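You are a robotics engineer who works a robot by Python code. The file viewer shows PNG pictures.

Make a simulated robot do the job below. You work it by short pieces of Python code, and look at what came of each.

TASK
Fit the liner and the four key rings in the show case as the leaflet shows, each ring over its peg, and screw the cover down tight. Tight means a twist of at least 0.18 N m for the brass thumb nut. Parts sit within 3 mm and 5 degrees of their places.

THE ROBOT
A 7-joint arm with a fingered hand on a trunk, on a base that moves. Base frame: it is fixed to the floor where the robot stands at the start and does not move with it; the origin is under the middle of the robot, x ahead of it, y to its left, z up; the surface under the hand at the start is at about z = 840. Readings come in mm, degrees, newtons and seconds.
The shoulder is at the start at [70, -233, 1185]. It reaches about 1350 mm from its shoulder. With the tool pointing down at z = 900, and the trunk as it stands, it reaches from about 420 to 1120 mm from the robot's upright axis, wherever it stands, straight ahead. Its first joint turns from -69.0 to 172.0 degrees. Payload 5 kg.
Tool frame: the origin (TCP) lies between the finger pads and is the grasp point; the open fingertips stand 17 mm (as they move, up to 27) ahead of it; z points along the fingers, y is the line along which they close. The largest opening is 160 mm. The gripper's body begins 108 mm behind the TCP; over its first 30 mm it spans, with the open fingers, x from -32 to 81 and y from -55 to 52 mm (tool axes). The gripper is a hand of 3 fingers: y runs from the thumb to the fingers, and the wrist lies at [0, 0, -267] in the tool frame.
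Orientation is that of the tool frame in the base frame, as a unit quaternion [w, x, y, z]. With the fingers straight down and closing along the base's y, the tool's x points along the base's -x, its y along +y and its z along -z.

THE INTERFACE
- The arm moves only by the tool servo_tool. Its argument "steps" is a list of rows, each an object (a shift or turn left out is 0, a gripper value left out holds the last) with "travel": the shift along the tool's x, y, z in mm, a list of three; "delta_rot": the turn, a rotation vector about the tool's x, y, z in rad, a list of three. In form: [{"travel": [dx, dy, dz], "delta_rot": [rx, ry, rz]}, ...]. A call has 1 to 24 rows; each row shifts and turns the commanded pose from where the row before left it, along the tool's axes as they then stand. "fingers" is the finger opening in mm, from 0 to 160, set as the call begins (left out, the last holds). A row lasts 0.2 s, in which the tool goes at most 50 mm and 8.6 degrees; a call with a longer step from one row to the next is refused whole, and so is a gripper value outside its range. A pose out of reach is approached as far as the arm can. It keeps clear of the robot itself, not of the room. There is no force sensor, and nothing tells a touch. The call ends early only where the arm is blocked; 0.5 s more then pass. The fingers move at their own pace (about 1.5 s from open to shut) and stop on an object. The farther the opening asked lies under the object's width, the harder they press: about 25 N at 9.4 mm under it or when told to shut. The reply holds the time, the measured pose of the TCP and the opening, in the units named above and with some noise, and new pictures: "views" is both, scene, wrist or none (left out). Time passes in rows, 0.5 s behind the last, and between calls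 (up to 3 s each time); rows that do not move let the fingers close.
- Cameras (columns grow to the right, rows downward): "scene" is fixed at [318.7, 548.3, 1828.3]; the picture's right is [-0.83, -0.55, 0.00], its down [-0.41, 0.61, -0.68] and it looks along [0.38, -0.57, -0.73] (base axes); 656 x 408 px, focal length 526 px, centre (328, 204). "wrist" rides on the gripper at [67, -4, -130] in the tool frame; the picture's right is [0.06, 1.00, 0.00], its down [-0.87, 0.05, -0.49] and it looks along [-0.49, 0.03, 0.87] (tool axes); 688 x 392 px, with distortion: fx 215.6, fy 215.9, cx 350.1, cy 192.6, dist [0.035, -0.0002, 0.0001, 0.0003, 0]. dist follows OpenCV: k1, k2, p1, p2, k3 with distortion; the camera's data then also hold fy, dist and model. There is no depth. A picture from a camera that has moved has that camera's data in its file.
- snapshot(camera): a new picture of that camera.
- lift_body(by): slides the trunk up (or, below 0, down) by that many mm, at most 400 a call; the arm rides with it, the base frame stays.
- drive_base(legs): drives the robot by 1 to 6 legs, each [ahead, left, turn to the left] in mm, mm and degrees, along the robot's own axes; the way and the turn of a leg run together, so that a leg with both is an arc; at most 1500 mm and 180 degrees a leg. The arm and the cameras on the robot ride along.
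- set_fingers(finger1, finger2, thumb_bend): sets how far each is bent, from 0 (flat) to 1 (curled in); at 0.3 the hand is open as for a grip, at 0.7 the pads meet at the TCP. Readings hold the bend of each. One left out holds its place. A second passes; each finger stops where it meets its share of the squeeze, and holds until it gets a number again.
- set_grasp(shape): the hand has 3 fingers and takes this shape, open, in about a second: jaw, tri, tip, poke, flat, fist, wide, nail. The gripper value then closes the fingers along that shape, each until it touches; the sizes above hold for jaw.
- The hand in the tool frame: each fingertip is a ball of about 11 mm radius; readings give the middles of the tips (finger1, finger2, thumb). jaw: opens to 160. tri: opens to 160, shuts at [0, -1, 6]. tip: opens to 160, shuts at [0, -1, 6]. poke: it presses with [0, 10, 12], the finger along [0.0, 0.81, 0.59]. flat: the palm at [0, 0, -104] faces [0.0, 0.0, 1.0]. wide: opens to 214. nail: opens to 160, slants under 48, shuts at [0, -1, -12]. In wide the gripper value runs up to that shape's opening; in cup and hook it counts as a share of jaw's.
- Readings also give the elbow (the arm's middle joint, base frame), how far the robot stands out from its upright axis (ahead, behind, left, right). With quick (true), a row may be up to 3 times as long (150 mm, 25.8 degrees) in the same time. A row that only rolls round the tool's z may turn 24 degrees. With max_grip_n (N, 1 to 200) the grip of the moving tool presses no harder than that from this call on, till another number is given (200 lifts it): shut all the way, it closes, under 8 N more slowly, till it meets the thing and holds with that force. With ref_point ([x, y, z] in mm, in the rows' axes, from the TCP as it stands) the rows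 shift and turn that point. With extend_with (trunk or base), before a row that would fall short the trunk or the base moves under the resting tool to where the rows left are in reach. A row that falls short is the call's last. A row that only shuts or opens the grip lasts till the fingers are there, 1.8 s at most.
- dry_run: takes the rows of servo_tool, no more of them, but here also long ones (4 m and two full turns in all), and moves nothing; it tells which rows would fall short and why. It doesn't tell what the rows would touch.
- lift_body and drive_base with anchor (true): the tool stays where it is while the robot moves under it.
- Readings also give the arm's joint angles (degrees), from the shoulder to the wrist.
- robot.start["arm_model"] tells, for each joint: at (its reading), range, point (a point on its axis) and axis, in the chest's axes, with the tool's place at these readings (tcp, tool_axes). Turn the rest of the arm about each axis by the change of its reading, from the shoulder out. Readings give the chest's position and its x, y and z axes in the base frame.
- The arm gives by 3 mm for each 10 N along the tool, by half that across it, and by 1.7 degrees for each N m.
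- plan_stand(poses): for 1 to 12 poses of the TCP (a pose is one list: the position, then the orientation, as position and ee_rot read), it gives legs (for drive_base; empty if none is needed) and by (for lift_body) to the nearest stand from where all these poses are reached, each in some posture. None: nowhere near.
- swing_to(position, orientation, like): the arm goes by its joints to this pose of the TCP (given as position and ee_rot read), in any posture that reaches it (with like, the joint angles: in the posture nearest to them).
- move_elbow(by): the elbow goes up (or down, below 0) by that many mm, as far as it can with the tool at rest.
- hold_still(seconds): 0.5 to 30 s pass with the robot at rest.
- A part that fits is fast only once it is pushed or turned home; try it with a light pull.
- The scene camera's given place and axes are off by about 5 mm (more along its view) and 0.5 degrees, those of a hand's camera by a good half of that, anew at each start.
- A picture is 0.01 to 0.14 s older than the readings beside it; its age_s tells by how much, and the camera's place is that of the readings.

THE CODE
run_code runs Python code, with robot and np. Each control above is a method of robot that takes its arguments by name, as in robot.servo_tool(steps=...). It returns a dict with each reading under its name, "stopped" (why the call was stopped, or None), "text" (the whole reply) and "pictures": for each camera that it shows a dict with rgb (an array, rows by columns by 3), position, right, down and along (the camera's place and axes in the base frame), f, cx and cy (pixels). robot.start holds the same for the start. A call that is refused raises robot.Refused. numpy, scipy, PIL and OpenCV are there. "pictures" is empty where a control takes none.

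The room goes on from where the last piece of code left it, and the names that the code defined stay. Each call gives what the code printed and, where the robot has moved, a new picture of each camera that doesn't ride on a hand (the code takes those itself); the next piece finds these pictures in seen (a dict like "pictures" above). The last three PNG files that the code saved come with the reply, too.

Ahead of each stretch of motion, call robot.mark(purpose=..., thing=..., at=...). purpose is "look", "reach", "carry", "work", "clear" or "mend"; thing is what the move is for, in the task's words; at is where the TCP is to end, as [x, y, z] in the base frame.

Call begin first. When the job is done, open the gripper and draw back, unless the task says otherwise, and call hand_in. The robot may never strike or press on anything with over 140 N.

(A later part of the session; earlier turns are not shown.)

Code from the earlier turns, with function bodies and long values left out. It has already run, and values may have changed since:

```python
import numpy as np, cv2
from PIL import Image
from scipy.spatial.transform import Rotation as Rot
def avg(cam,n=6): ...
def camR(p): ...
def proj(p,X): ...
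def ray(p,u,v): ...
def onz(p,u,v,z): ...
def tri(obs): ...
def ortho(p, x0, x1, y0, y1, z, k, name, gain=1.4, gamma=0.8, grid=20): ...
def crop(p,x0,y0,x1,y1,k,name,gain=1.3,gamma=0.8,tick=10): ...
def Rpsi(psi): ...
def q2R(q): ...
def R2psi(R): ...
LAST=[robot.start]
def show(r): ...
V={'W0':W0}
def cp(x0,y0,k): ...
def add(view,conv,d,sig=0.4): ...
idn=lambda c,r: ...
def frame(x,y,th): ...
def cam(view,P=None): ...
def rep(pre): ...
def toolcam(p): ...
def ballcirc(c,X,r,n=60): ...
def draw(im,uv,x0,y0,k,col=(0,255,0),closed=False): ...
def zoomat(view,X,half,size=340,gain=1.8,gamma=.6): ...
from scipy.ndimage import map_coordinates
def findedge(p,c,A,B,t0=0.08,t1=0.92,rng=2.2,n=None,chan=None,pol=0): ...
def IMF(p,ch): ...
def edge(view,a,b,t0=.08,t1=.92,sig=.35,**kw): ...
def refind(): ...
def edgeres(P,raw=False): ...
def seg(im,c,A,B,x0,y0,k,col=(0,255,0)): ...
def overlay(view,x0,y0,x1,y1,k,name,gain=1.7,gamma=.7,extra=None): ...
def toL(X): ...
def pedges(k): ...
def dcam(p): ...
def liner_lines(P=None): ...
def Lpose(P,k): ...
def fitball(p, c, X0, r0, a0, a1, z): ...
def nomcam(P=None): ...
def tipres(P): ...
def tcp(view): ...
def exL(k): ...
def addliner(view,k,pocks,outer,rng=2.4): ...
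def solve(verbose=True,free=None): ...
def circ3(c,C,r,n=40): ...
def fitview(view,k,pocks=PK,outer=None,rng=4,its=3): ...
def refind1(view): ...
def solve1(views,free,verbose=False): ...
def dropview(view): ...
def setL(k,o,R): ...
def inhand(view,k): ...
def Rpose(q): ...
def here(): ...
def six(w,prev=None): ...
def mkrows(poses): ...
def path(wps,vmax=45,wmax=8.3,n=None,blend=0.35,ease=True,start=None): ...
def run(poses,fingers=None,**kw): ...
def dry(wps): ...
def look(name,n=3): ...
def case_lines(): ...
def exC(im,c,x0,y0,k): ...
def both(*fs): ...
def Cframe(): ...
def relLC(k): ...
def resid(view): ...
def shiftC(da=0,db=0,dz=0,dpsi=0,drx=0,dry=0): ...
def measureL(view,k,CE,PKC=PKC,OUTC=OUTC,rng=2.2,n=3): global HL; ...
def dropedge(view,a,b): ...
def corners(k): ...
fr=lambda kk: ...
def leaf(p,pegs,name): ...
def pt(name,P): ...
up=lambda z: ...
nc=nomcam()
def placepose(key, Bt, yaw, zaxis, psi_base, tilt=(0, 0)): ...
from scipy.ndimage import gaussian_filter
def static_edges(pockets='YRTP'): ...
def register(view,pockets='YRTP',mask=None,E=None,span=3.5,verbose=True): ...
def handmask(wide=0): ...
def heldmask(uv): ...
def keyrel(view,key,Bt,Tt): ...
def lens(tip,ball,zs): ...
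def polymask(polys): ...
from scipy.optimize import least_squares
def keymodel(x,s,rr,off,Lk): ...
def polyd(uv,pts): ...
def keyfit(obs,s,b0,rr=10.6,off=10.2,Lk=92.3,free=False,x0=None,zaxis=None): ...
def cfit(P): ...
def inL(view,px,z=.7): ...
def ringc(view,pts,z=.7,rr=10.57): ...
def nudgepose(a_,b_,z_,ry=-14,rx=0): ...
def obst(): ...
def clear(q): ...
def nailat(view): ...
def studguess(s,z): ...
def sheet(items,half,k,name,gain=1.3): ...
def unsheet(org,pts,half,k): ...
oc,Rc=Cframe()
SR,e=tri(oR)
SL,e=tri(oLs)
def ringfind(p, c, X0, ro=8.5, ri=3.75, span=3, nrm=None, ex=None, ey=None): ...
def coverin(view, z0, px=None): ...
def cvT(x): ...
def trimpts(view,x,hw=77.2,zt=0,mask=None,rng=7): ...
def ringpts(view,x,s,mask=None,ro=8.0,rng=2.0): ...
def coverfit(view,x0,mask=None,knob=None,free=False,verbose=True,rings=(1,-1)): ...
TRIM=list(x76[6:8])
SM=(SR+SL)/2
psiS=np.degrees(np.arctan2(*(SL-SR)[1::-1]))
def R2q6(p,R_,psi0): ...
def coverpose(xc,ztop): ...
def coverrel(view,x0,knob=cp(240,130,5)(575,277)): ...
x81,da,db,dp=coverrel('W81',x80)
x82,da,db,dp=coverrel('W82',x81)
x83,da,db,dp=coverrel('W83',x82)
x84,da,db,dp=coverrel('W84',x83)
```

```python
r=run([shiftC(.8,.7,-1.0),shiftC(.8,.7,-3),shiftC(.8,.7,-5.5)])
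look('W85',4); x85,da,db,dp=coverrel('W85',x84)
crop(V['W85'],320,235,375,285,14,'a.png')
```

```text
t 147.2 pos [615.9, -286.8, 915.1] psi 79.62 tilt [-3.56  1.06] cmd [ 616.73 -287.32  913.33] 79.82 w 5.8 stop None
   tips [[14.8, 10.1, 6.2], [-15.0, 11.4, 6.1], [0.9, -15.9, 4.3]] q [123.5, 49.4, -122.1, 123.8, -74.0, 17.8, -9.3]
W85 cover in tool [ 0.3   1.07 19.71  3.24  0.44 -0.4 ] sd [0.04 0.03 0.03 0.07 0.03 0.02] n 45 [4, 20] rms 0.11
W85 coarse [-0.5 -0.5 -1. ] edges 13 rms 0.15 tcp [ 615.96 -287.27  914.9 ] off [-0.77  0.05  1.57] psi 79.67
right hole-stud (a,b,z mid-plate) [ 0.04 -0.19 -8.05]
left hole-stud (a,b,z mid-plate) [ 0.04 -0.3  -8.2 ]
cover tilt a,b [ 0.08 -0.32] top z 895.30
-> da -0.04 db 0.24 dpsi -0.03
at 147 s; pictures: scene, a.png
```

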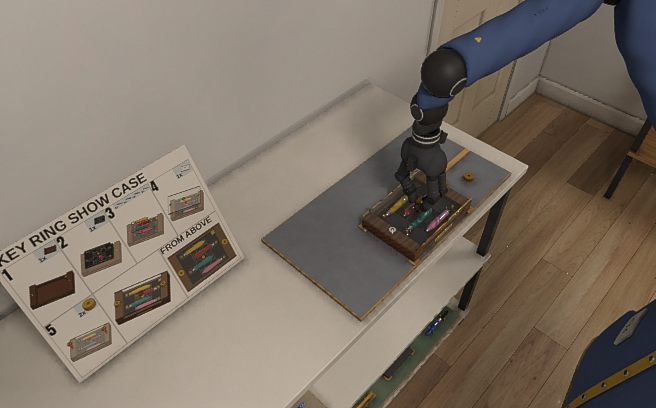

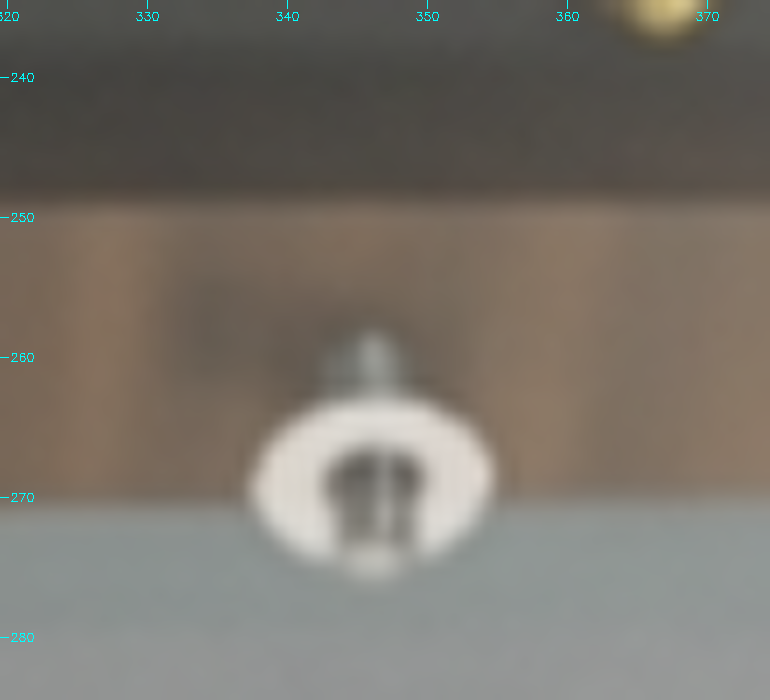

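```python
r=run([shiftC(0,.1,-2.5),shiftC(0,.2,-5),shiftC(0,.2,-7.2)])
look('W86',4); x86,da,db,dp=coverrel('W86',x85)
crop(V['W86'],320,235,375,290,14,'a.png')
```

```text
t 148.2 pos [616.2, -286.0, 908.7] psi 79.62 tilt [-3.56  1.06] cmd [ 616.92 -287.35  906.13] 79.82 w 5.9 stop None
   tips [[14.8, 10.1, 6.2], [-15.0, 11.4, 6.1], [0.9, -15.9, 4.3]] q [122.9, 49.3, -122.1, 123.7, -73.7, 17.2, -9.2]
W86 cover in tool [ 0.34  0.99 19.69  3.56  0.51 -0.39] sd [0.03 0.03 0.03 0.06 0.03 0.02] n 45 [4, 20] rms 0.10
W86 coarse [ 2.   0.5 -1. ] edges 14 rms 0.20 tcp [ 616.16 -286.35  907.81] off [-0.76  1.01  1.68] psi 79.62
right hole-stud (a,b,z mid-plate) [ -0.96  -0.22 -15.51]
left hole-stud (a,b,z mid-plate) [ -0.97  -0.08 -14.89]
cover tilt a,b [-0.14 -0.1 ] top z 888.22
-> da 0.96 db 0.15 dpsi 0.04
at 148 s; pictures: scene, a.png
```

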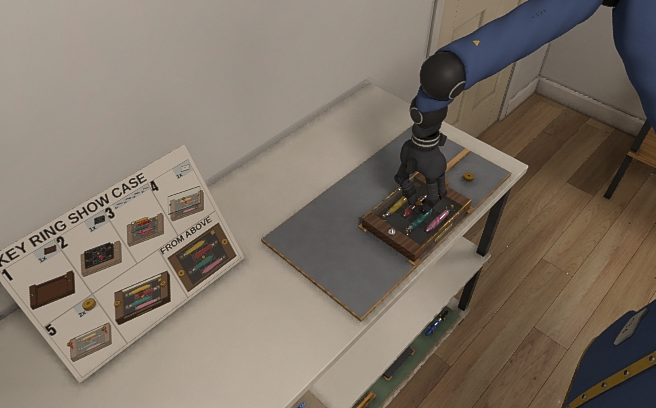

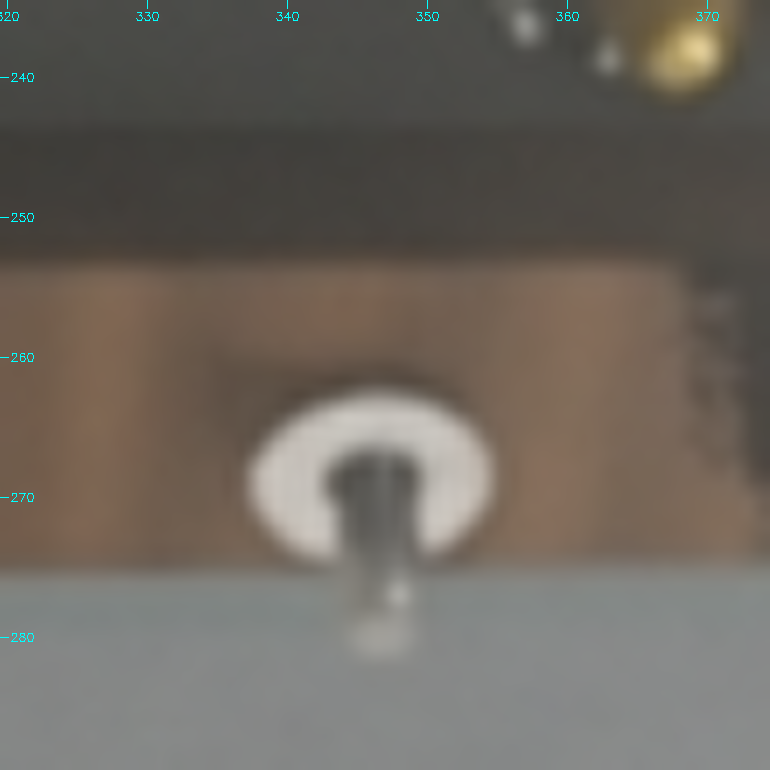

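```python
V['S10']=avg('scene',8)
crop(V['W48'],160,25,270,110,9,'a.png',gain=1.0); crop(V['W56'],335,0,435,100,9,'b.png',gain=1.2); crop(V['W48'],195,145,255,200,12,'c.png',gain=1.3)
for n_ in V:
    if n_.startswith('W') and 'cmd' in V[n_]:
        c=cam(n_); s_=''
        for X in ([611,-437,862],[563,-490,862]):
            X=np.array(X,float); q_=proj(c,X)
            if (X-c['position'])@c['along']>20 and 10<q_[0]<678 and 10<q_[1]<380: s_+=' %s'%q_.round()
            else: s_+=' -'
        if s_!=' - -': print(n_,s_,end='; ')
```

```text
W1  [207. 215.] [170. 224.]; W2  [230. 224.] [202. 252.]; W3  [230. 270.] [208. 303.]; W3b  [229. 271.] [208. 304.]; W4  [214. 310.] [192. 340.]; W5  [214. 310.] [193. 341.]; W6  [223. 293.] [202. 323.]; W7  [223. 294.] [202. 324.]; W8  [200. 329.] [178. 360.]; W9  [200. 329.] [178. 360.]; W10  [215. 328.] [193. 358.]; W11  [186. 329.] [167. 359.]; W12  [183. 333.] [164. 364.]; W13  [186. 334.] [166. 364.]; W14  [192. 323.] [172. 353.]; W15  [197. 293.] [179. 323.]; W16  [176. 324.] [157. 355.]; W17  [178. 324.] [159. 354.]; W18  [187. 309.] [169. 340.]; W37  [315. 293.] [285. 321.]; W38  [317. 302.] [285. 330.]; W39  [315. 303.] [284. 331.]; W40  [315. 303.] [284. 331.]; W48  [214.  74.] [229. 177.]; W49  [171.  71.] [199. 193.]; W50  [173.  71.] [201. 193.]; W51  [204.  71.] [222. 179.]; W56  [360.  25.] -; W62  [360.  18.] -;
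at 148 s; pictures: a.png, b.png, c.png
```

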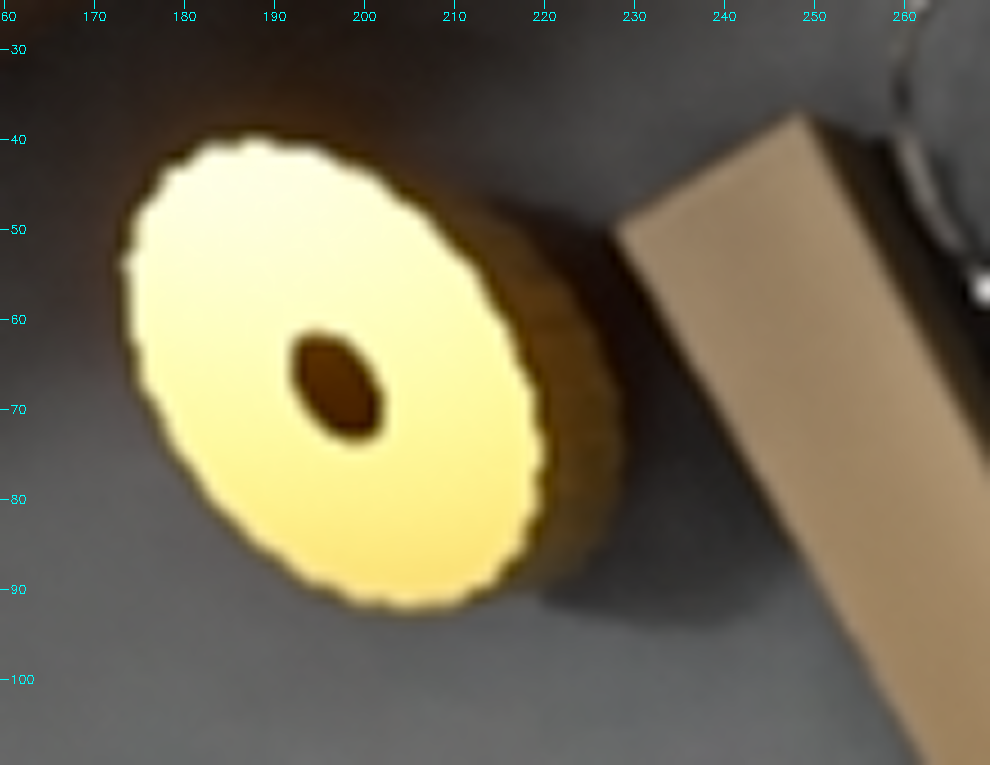

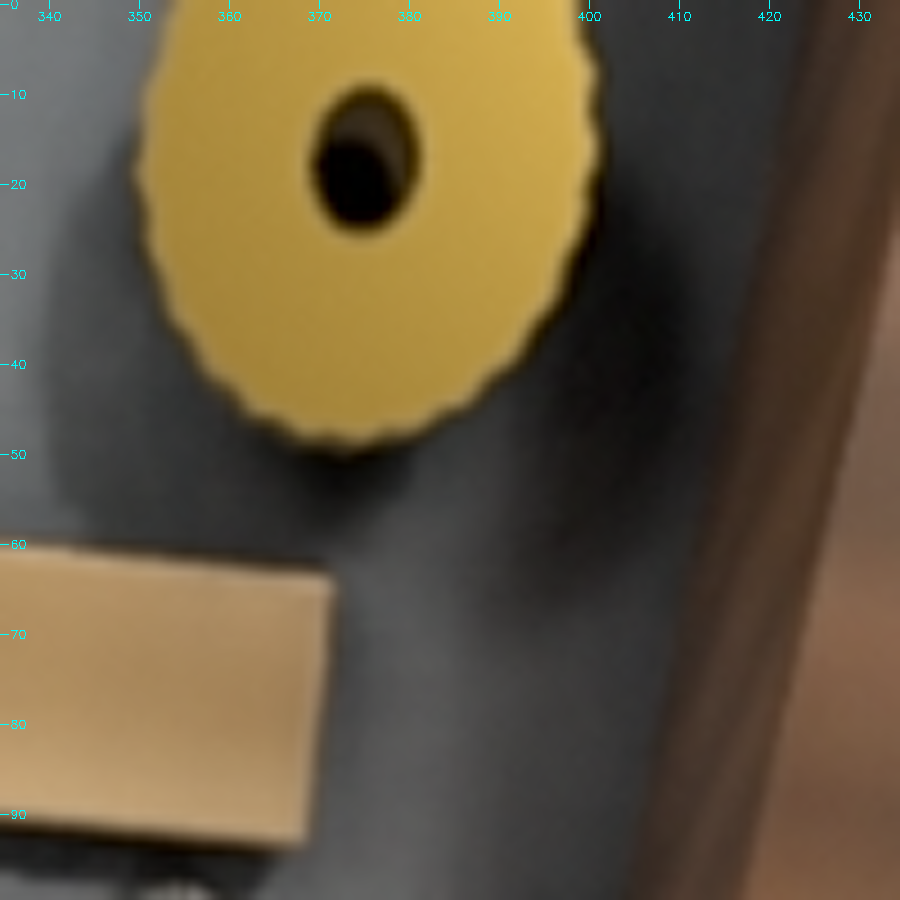

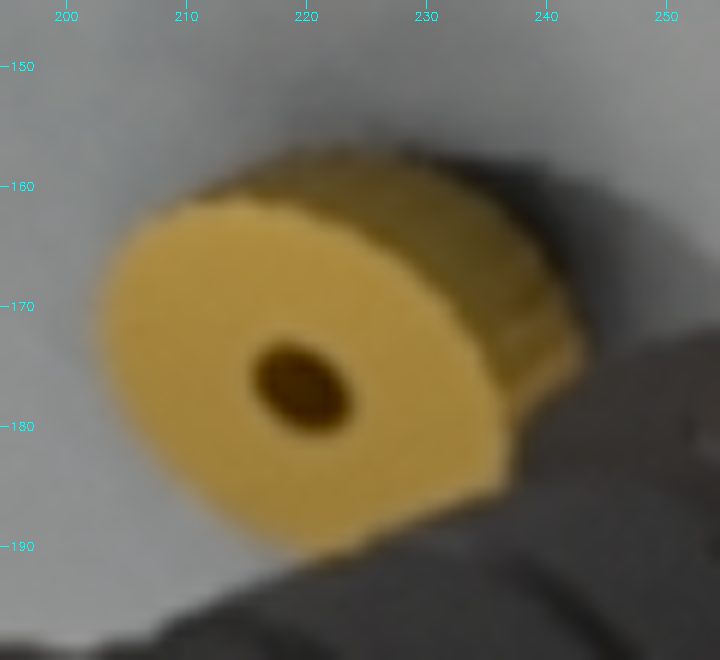

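```python
KA=cp(160,25,9); KB=cp(335,0,9); KC=cp(195,145,12)
c48=cam('W48'); c56=cam('W56')
def ab(P): return (Rc.T@(P-np.r_[oc[:2],0])).round(1)
NA,e=tri([(c48,*KA(337,387)),(c56,*KB(366,160))]); print('A top',NA,ab(NA),e)
St,e=tri([(c48,*KA(612,232)),(c56,*KB(335,577))]); print('strip near corner',St,ab(St),e)
St2,e=tri([(c48,*KA(800,113)),(c56,*KB(305,849))]); print('strip far corner',St2,ab(St2),e)
rim=[KB(*p_) for p_ in [(138,170),(160,300),(215,385),(290,440),(360,447),(440,420),(520,355),(575,260),(597,140),(590,60),(165,30)]]
for z in (862,863,864,865): print(z,cfit(np.array([onz(c56,*p_,z) for p_ in rim])), 'hole',np.linalg.norm(onz(c56,*KB(312,165),z)-onz(c56,*KB(420,155),z)))
rimA=[KA(*p_) for p_ in [(125,262),(150,195),(250,140),(340,160),(430,225),(500,320),(542,450),(520,550),(450,607),(360,600),(260,550),(170,440)]]
botA=[KA(*p_) for p_ in [(500,215),(560,280),(605,360),(622,430),(615,500),(585,560)]]
rimB=[KC(*p_) for p_ in [(98,330),(120,250),(170,212),(240,198),(330,220),(420,275),(480,350),(510,430),(300,560),(220,525),(140,440)]]
botB=[KC(*p_) for p_ in [(350,146),(430,160),(500,205),(555,275),(583,350)]]
for rim_,bot in((rimA,botA),(rimB,botB)):
  for z in (862,863,864):
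    C_,r_=cfit(np.array([onz(c48,*p_,z) for p_ in rim_])); zz=np.arange(845,860,.1)
    e=[np.mean([np.linalg.norm(onz(c48,*p_,zb)[:2]-C_)-r_ for p_ in bot]) for zb in zz]; print(z,C_,r_,ab(np.r_[C_,z]),'height %.1f'%(z-zz[np.argmin(np.abs(e))]))
```

```text
A top [ 609.05 -430.51  868.42] [142.2  20.  868.4] [array([-0.62, -1.88]), array([-1.57, -1.13])]
strip near corner [ 628.43 -432.29  861.79] [140.6  39.4 861.8] [array([-0.61, -2.14]), array([-1.52, -0.97])]
strip far corner [ 643.98 -434.89  862.24] [140.4  55.2 862.2] [array([-0.6, -2.4]), array([-1.5 , -0.91])]
862 (array([ 608.89, -429.07]), np.float64(13.431799961562685)) hole 6.340948575336655
863 (array([ 609.04, -429.17]), np.float64(13.34052959623908)) hole 6.297861223337896
864 (array([ 609.19, -429.28]), np.float64(13.249259230931692)) hole 6.25477387133908
865 (array([ 609.34, -429.39]), np.float64(13.157988865605466)) hole 6.211686519340321
862 [ 604.56 -428.79] 13.559973774784217 [141.2  15.3 862. ] height 9.8
863 [ 605.17 -429.19] 13.468074058687256 [141.5  16.  863. ] height 9.7
864 [ 605.78 -429.59] 13.376174342590247 [141.8  16.7 864. ] height 9.6
862 [ 556.25 -486.18] 13.48468481048707 [206.1 -22.4 862. ] height 10.4
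863 [ 557.18 -486.19] 13.39329534863048 [205.9 -21.4 863. ] height 10.3
864 [ 558.12 -486.2 ] 13.301905886815256 [205.8 -20.5 864. ] height 10.3
at 148 s; pictures: none, as the robot has not moved
```

```python
NA=np.r_[608.9,-429.05,861.8]
robot.mark(purpose='clear',thing='cover',at=[614.0,-330.0,945.0])
r=run([here()],fingers=24,max_grip_n=25)
h=here()
r=run([h+[0,0,6,0,0,0],h+[0,-1,20,0,1,0],h+[-1,-14,33,2,2.3,.2],np.r_[614,-335,945,84,0,0]])
look('W87',4)
r=robot.set_grasp(shape='nail'); LAST.append(r); show(r)
look('W88',4); register('W88',pockets='')
overlay('W88',220,20,520,320,3,'a.png',extra=both(exL('@11'),exC)); crop(V['W88'],0,0,688,392,2,'b.png',tick=20)
c=cam('W88')
for S_ in (SR,SL):
    Hh=ringfind(V['W88'],c,np.r_[S_[:2],888.45],ro=8,span=1.5); print(ab(Hh[0]),Hh[1:])
```

```text
t 149.6 pos [615.0, -286.8, 909.2] psi 79.62 tilt [-3.4   1.04] cmd [ 616.92 -287.35  906.13] 79.82 w 26.9 stop None
   tips [[14.7, 22.7, 6.9], [-15.1, 23.0, 6.3], [-0.1, -25.9, 4.5]] q [122.9, 49.4, -122.2, 123.8, -73.7, 17.1, -9.2]
t 150.8 pos [613.4, -335.9, 946.5] psi 84.00 tilt [-0.14  0.33] cmd [ 614. -335.  945.] 84.0 w 24.3 stop None
   tips [[14.7, 22.7, 6.9], [-15.1, 23.0, 6.3], [0.2, -23.7, 4.5]] q [128.7, 54.4, -123.8, 125.0, -76.7, 17.1, -17.8]
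t 151.7 pos [612.3, -334.3, 946.3] psi 83.84 tilt [-0.09 -0.08] cmd [ 614. -335.  945.] 84.0 w 159.3 stop None
   tips [[15.3, 88.2, 6.1], [-15.2, 88.1, 7.1], [0.0, -90.9, 5.5]] q [128.8, 54.3, -123.8, 125.3, -76.8, 16.7, -17.5]
W88 coarse [ 0.  2. -2.] edges 33 rms 0.53 tcp [ 611.58 -335.71  945.07] off [-2.42 -0.71  0.07] psi 83.73
[ 99.8  -0.9 888.4] (np.float64(8.04416289002453), np.float64(3.6000000000000014), np.float64(66.98791932586867))
[-101.2   -0.4  888.4] (np.float64(7.992095282728135), np.float64(3.7000000000000015), np.float64(26.165763021408832))
at 152 s; pictures: scene, a.png, b.png
```

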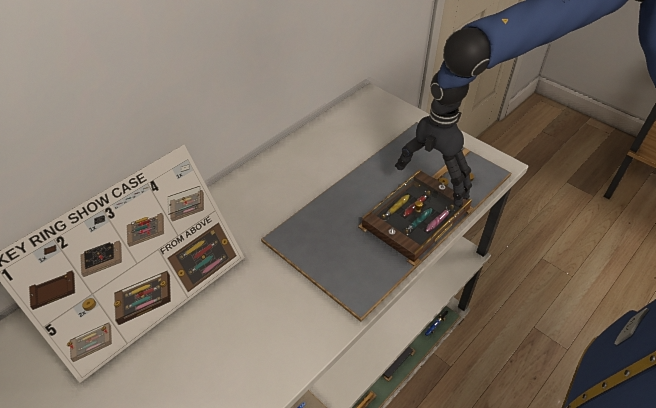

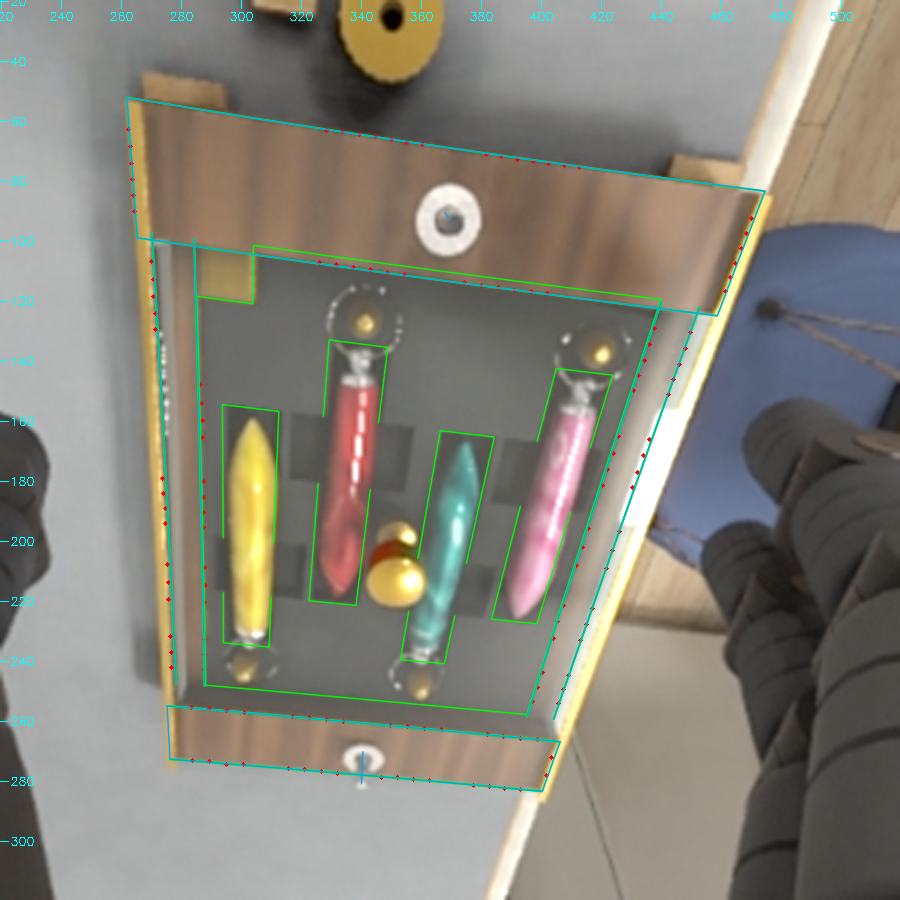

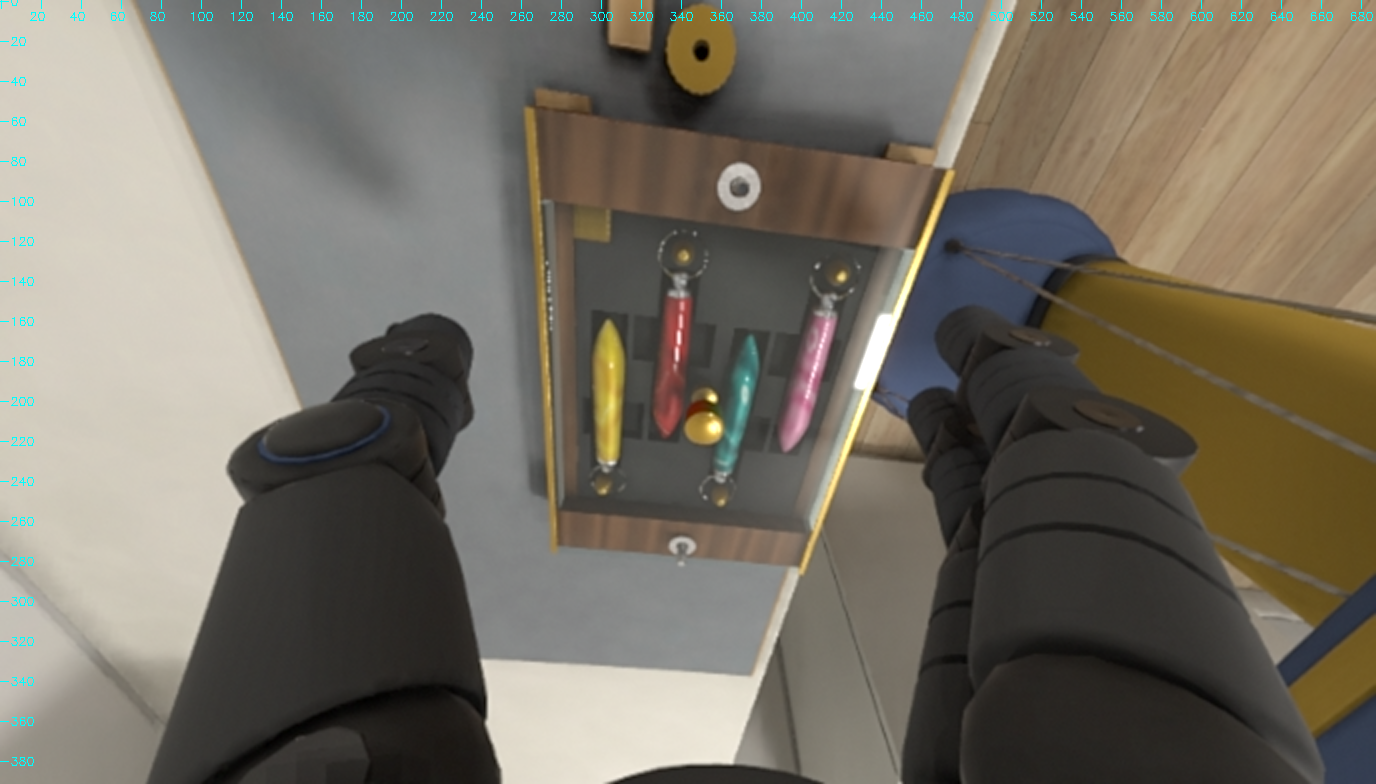

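```python
p_,R_=tcp('W88'); Rw=Rpsi(psiS); x0=np.r_[R_.T@(np.r_[SM[:2],888.45]-p_),np.degrees(Rot.from_matrix(R_.T@Rw).as_rotvec())]
m88=polymask([[(60,392),(110,225),(175,170),(240,152),(242,392)],[(462,150),(540,160),(688,300),(688,392),(445,392),(450,190)]])
x88=coverfit('W88',x0,m88); print(x0)
crop(V['W88'],352,76,388,110,22,'a.png',gain=1.0); crop(V['W88'],326,260,356,290,24,'b.png',gain=1.1); crop(V['W88'],295,0,385,65,10,'c.png')
```

```text
W88 cover in tool [-49.12   3.81  57.52  -0.21  -0.02   3.82] sd [0.03 0.03 0.05 0.07 0.03 0.01] n 106 [24, 20] rms 0.09
[-48.33   3.11  56.88  -0.09   0.32   3.7 ]
at 152 s; pictures: a.png, b.png, c.png
```

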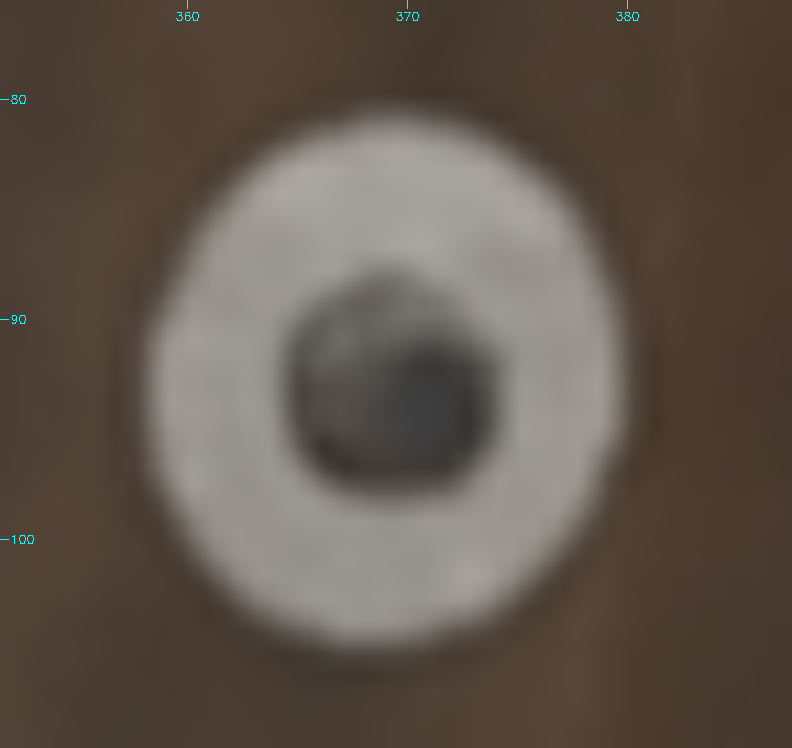

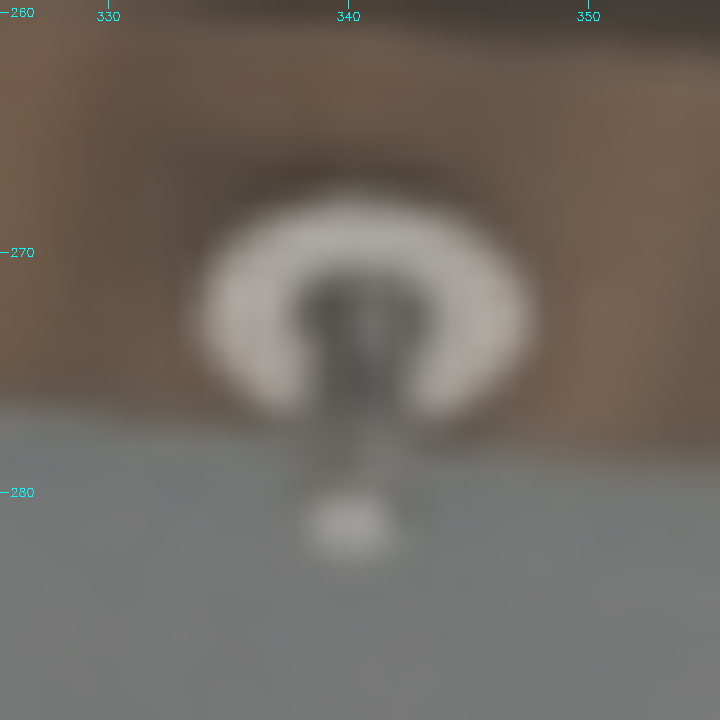

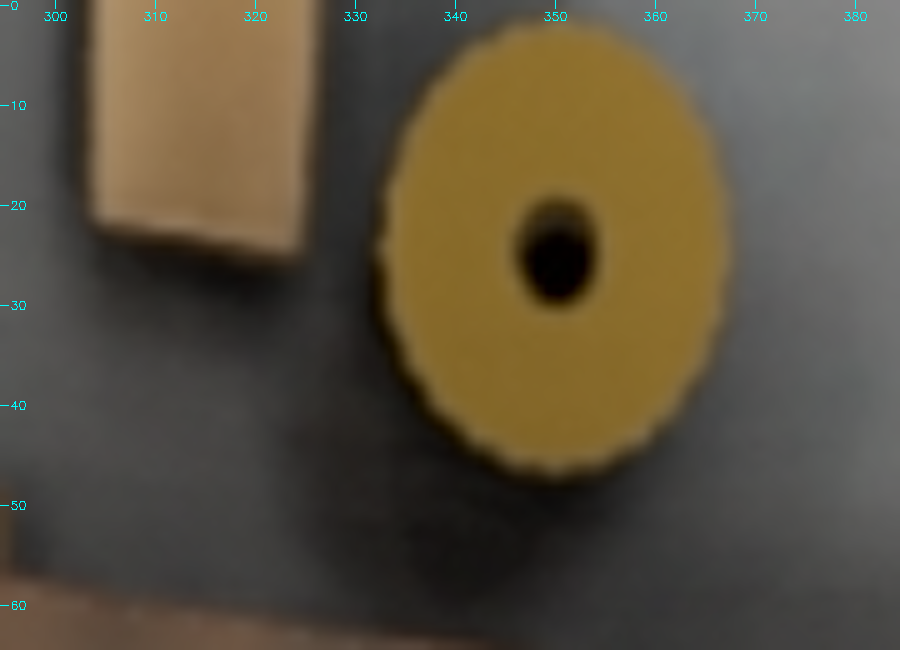

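```python
def incover(x,px,zc):
    o_,R_=cvT(x); d=R_.T@ray(nc,*px); c0=R_.T@(nc['position']-o_); return c0+d*(zc-c0[2])/d[2]
sR=incover(x88,cp(352,76,22)(438,405),-12.95); sL=incover(x88,cp(326,260,24)(349,524),-12.95); print('studs in cover',sR,sL)
K=cp(295,0,10)
print('nut A',incover(x88,K(557,253),26.6),'rim',cfit(np.array([incover(x88,K(*p_),26.6) for p_ in [(383,260),(400,160),(470,52),(555,18),(660,60),(718,160),(732,250),(700,370),(620,455),(555,472),(470,440),(410,365)]])))
print('strip',incover(x88,K(302,256),29.6),incover(x88,K(92,222),29.6))
```

```text
studs in cover [101.21   0.65 -12.95] [-99.65  -0.32 -12.95]
nut A [142.55 -20.07  26.6 ] rim (array([142.42, -20.  ]), np.float64(13.220802127653416))
strip [140.21 -39.65  29.6 ] [140.06 -55.74  29.6 ]
at 152 s; pictures: none, as the robot has not moved
```

```python
CVO=np.r_[SM[:2],888.45]+Rc@[-.78,.17,0]; CVR=Rpsi(psiS+.28)
def W(a_,b_,z_): return np.r_[oc[:2],0]+Rc@[a_,b_,z_]
NA=W(141.7,20.9,861.8); print(NA)
qA=np.r_[0,0,0,86,0,0]; qA[:3]=NA-Rpose(qA)@[0,1.3,0]; qA[2]=858.6
OFF=np.r_[-0.9,0.5,2.2,0,0,0]
robot.mark(purpose='reach',thing='brass thumb nut',at=[float(v) for v in qA[:3]])
q=qA-OFF; q[2]=896
ps=path([np.r_[q[0],q[1]+6,942,86,0,0],q],vmax=17); print(len(ps))
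r=run(ps,fingers=29,max_grip_n=25)
r=run([here()]) if r['width']>33 else r
look('W89',4); crop(V['W89'],0,0,688,392,2,'b.png',tick=20)
```

```text
[ 609.97 -430.21  861.8 ]
9
t 154.0 pos [610.4, -430.4, 896.6] psi 85.70 tilt [0.25 0.23] cmd [ 611.9 -430.5  896. ] 86.0 w 28.8 stop None
   tips [[15.4, 24.6, -11.2], [-14.8, 24.9, -12.1], [1.2, -30.2, -13.0]] q [128.2, 63.0, -129.0, 122.2, -77.9, 11.3, -31.0]
at 154 s; pictures: scene, b.png
```

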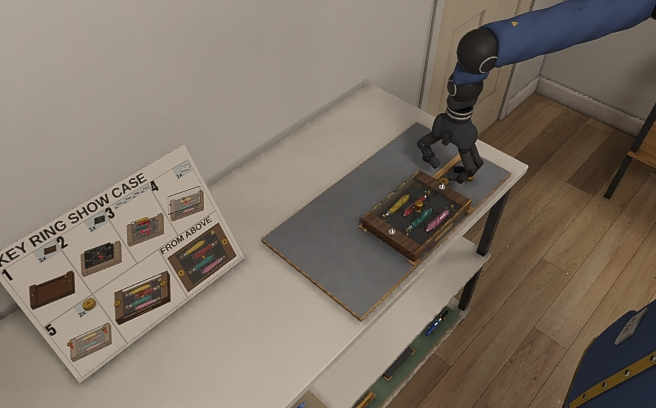

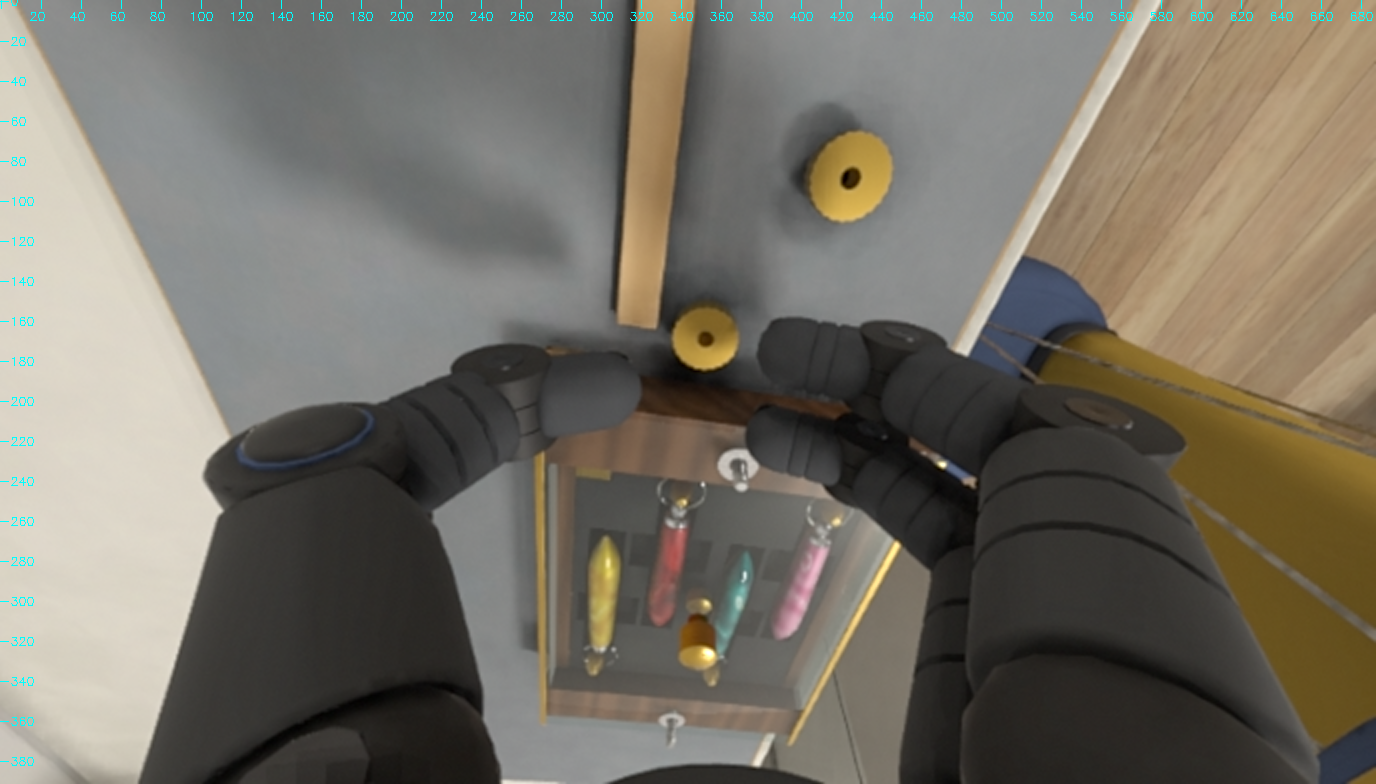

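```python
def reg2(view,mask,rings=(1,-1),verbose=True,blocks=True):
    # hand pose (world) from cover trims, white rings and block edges
    dropview(view); p0,R0=tcp(view); g=[gaussian_filter(V[view]['rgb'][...,c].astype(float),.6) for c in range(3)]
    def pose(d): return p0+d[:3],Rot.from_rotvec(np.radians(d[3:])).as_matrix()@R0
    def xc(d):
        p_,R_=pose(d); return np.r_[R_.T@(CVO-p_),np.degrees(Rot.from_matrix(R_.T@CVR).as_rotvec())]
    BP=[(W(a_,b_,884.45),W(a_,b_+1,884.45)) for a_ in (85,115.4,-85,-115.4) for b_ in np.arange(-66,67,4.)] if blocks else []
    d=np.zeros(6)
    for it in range(4):
        x=xc(d); p_,R_=pose(d); tp=trimpts(view,x,*TRIM,mask,rng=8 if it==0 else 6); rp=sum([ringpts(view,x,s,mask,rng=3 if it<2 else 1.6) for s in rings],[]); bp=[]
        for A_,B_ in BP:
            At=R_.T@(A_-p_)
            if (At-nc['position'])@nc['along']<30: continue
            q=proj(nc,At); t=proj(nc,R_.T@(B_-p_))-q; t/=np.linalg.norm(t); n=np.array([-t[1],t[0]]); rg=(4.5,3,2,2)[it]; ss=np.arange(-rg,rg+.01,.25); Q=q+ss[:,None]*n
            if Q[:,0].min()<4 or Q[:,0].max()>683 or Q[:,1].min()<2 or Q[:,1].max()>376 or mask(Q[[0,-1]]).any(): continue
            m=np.sqrt(sum(np.gradient(np.mean([map_coordinates(gc,[Q[:,1]+k*t[1],Q[:,0]+k*t[0]],order=1) for k in(-1.5,0,1.5)],0),.25)**2 for gc in g)); m=gaussian_filter(m,1.5); i=np.argmax(m)
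            if m[i]<7 or i in(0,len(m)-1): continue
            bp.append((A_,B_,q+n*(ss[i]+.25*.5*(m[i-1]-m[i+1])/(m[i-1]-2*m[i]+m[i+1]))))
        def res(d):
            o_,Rc_=cvT(xc(d)); p_,R_=pose(d); e=[]
            for s,t,q in tp:
                P=o_+Rc_@[t,s*TRIM[0],TRIM[1]]; a=proj(nc,P); dd=proj(nc,P+Rc_[:,0])-a; dd/=np.linalg.norm(dd); e.append((q-a)@[-dd[1],dd[0]]*.6)
            tt=np.linspace(0,2*np.pi,73)
            for s in rings:
                pts=[q for s_,q in rp if s_==s]
                if pts: e+=list(polyd(proj(nc,o_+np.c_[s*100.48+8*np.cos(tt),8*np.sin(tt),0*tt]@Rc_.T),np.array(pts)))
            for A_,B_,q in bp:
                a=proj(nc,R_.T@(A_-p_)); dd=proj(nc,R_.T@(B_-p_))-a; dd/=np.linalg.norm(dd); e.append((q-a)@[-dd[1],dd[0]]*.5)
            return np.r_[e,d[:3]/1.5*.2,d[3:]/.15*.2]
        so=least_squares(res,d,loss='soft_l1',f_scale=.25); d=so.x
    p_,R_=pose(d); V[view]['pose']=(p_,R_); V[view]['obs']=[q for *_,q in tp]+[q for _,q in rp]+[q for *_,q in bp]
    cov=np.linalg.pinv(so.jac.T@so.jac)*.04
    if verbose: print(view,'tcp',p_,'ab',(Rc.T@(p_-np.r_[oc[:2],0])).round(2),'off',p_-V[view]['cmd'][:3],'q',R2q6(p_,R_,V[view]['cmd'][3])[3:].round(2),'sd',np.sqrt(np.diag(cov))[:3].round(2),'n',len(tp),len(rp),len(bp),'rms %.2f'%np.sqrt(np.mean(so.fun**2)))
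    return p_,R_
def showobs(view,x0,y0,x1,y1,k,name,extra=[]):
    im=crop(V[view],x0,y0,x1,y1,k,None,tick=20)
    for q in V[view].get('obs',[]): cv2.circle(im,tuple(np.round((q-[x0,y0]+.5)*k-.5).astype(int)),2,(255,0,0),-1)
    for P in extra: cv2.polylines(im,[np.round((proj(nc,P)-[x0,y0]+.5)*k-.5).astype(np.int32)],False,(0,255,0),1)
    Image.fromarray(im).save(name)
def circ(C,r,R_=np.eye(3)):
    tt=np.linspace(0,2*np.pi,73); return C+np.c_[r*np.cos(tt),r*np.sin(tt),0*tt]@R_.T
m89=polymask([[(62,392),(100,228),(125,200),(195,192),(225,168),(322,172),(324,215),(270,232),(220,258),(252,392)],[(372,153),(470,158),(595,212),(688,392),(445,392),(448,285),(410,248),(370,235)]])
p_,R_=reg2('W89',m89)
def wonz(view,px,z):
    p_,R_=V[view]['pose']; o_=p_+R_@nc['position']; d=R_@ray(nc,*px); return o_+d*(z-o_[2])/d[2]
showobs('W89',240,130,480,392,4,'a.png'); crop(V['W89'],300,140,390,200,10,'b.png'); crop(V['W89'],395,55,455,120,12,'c.png')
```

```text
W89 tcp [ 610.75 -430.26  896.78] ab [141.62  21.67 896.78] off [-1.15  0.24  0.78] q [85.98  0.14 -0.07] sd [0.08 0.1  0.13] n 91 30 94 rms 0.13
at 154 s; pictures: a.png, b.png, c.png
```

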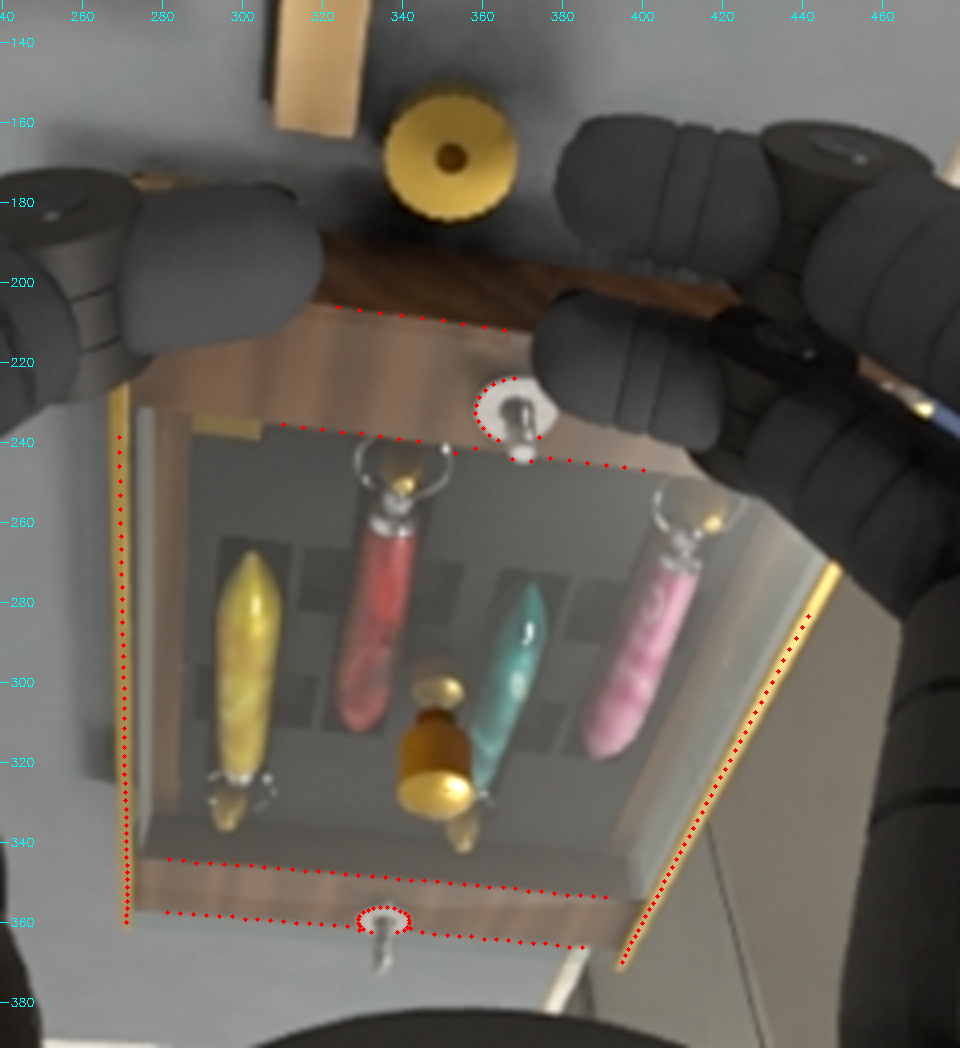

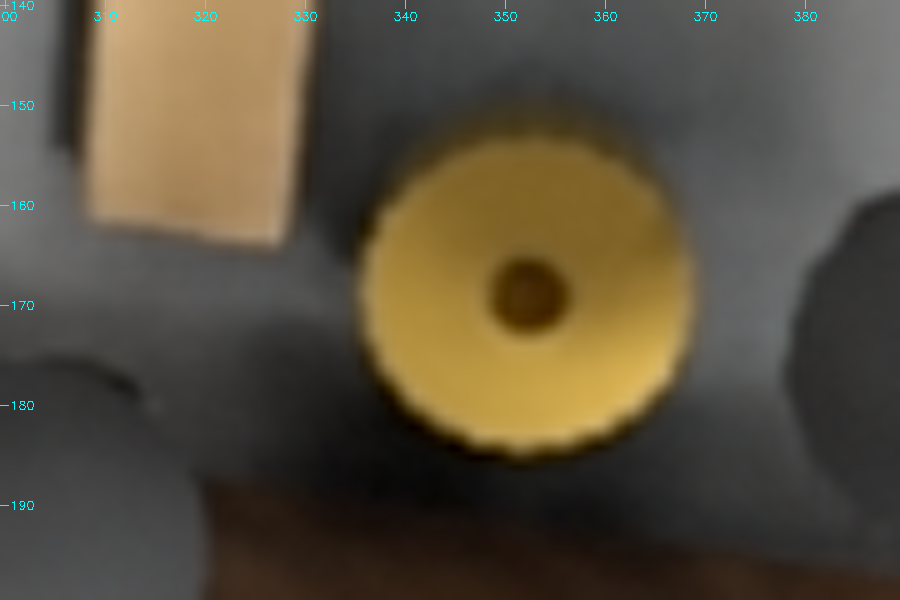

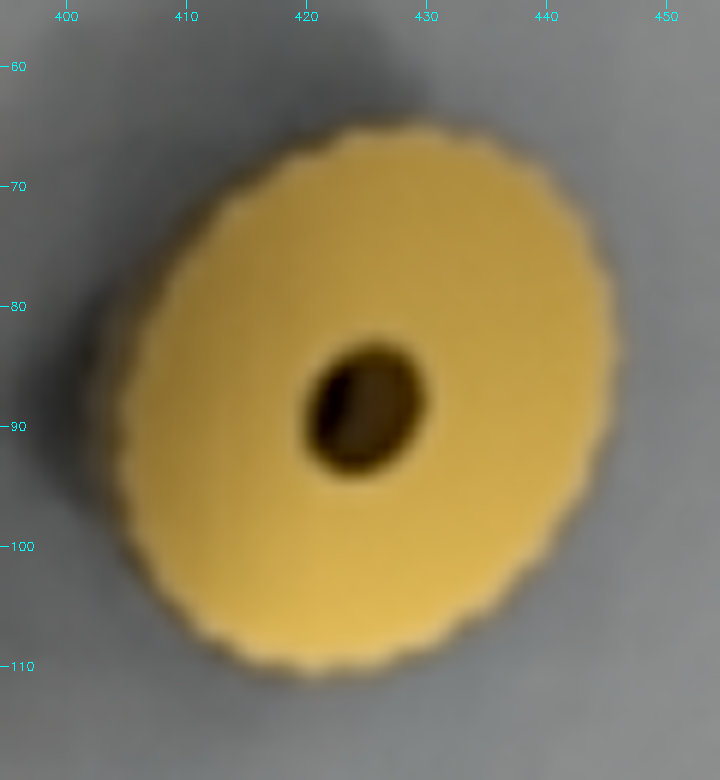

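```python
reg2('W88',m88)
def wcam(view):
    p_,R_=V[view]['pose']; c=dict(nc); c['position']=p_+R_@nc['position']
    for k in('right','down','along'): c[k]=R_@nc[k]
    return c
K88=cp(295,0,10); K89=cp(300,140,10)
for nm,a,b in(('nut',(557,253),(529,296)),('strip n',(302,256),(285,247)),('strip f',(92,222),(86,220))):
    P,e=tri([(wcam('W88'),*K88(*a)),(wcam('W89'),*K89(*b))]); print(nm,P,ab(P),e)
    if nm=='nut': NA=P
NB=wonz('W89',cp(395,55,12)(366,409),NA[2]); print('B',NB,ab(NB))
print(cfit(np.array([wonz('W89',K89(*p_),NA[2]) for p_ in [(360,290),(385,200),(450,150),(530,135),(620,160),(680,230),(692,300),(660,390),(590,440),(520,452),(430,425),(380,370)]])))
print('thumb nail corner',onz(nc,313.5,178,0))
```

```text
W88 tcp [ 613.01 -335.61  945.99] ab [ 47.99   7.58 945.99] off [-0.99 -0.61  0.99] q [84.09  0.01 -0.  ] sd [0.09 0.05 0.09] n 106 44 128 rms 0.12
nut [ 609.86 -429.62  866.2 ] [141.1  20.7 866.2] [array([ 0.07, -0.  ]), array([-0.06,  0.  ])]
strip n [ 629.4  -431.11  859.52] [139.2  40.2 859.5] [array([0.12, 0.  ]), array([-0.11, -0.  ])]
strip f [ 645.09 -433.6   859.81] [139.   56.1 859.8] [array([0.22, 0.02]), array([-0.21, -0.  ])]
B [ 563.11 -485.03  866.2 ] [203.8 -15.8 866.2]
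(array([ 610.08, -429.36]), np.float64(13.22806432351693))
thumb nail corner [  4.92 -24.48   0.  ]
at 154 s; pictures: none, as the robot has not moved
```

```python
p_,R_=V['W89']['pose']
tgt=NA-R_@[0,2.0,0]; tgt[2]=859.8; dl=tgt-p_; print(tgt,dl)
h=here(); q=h+np.r_[dl,0,0,0]+[0,0,-.5,0,0,0]
r=run(path([h+np.r_[dl[:2],-16,0,0,0],q],vmax=11,n=4),fingers=24)
look('W90',4); crop(V['W90'],260,130,460,260,5,'a.png'); crop(V['W90'],0,0,688,392,2,'b.png',tick=20)
```

```text
[ 611.85 -429.76  859.8 ] [  1.11   0.5  -36.98]
t 155.3 pos [611.6, -429.4, 860.5] psi 85.70 tilt [0.08 0.08] cmd [ 613.01 -430.    858.52] 86.0 w 23.0 stop None
   tips [[14.3, 22.2, -12.0], [-15.6, 21.0, -12.2], [0.0, -23.9, -13.6]] q [124.6, 62.9, -129.3, 121.8, -75.6, 8.3, -31.0]
at 155 s; pictures: scene, a.png, b.png
```

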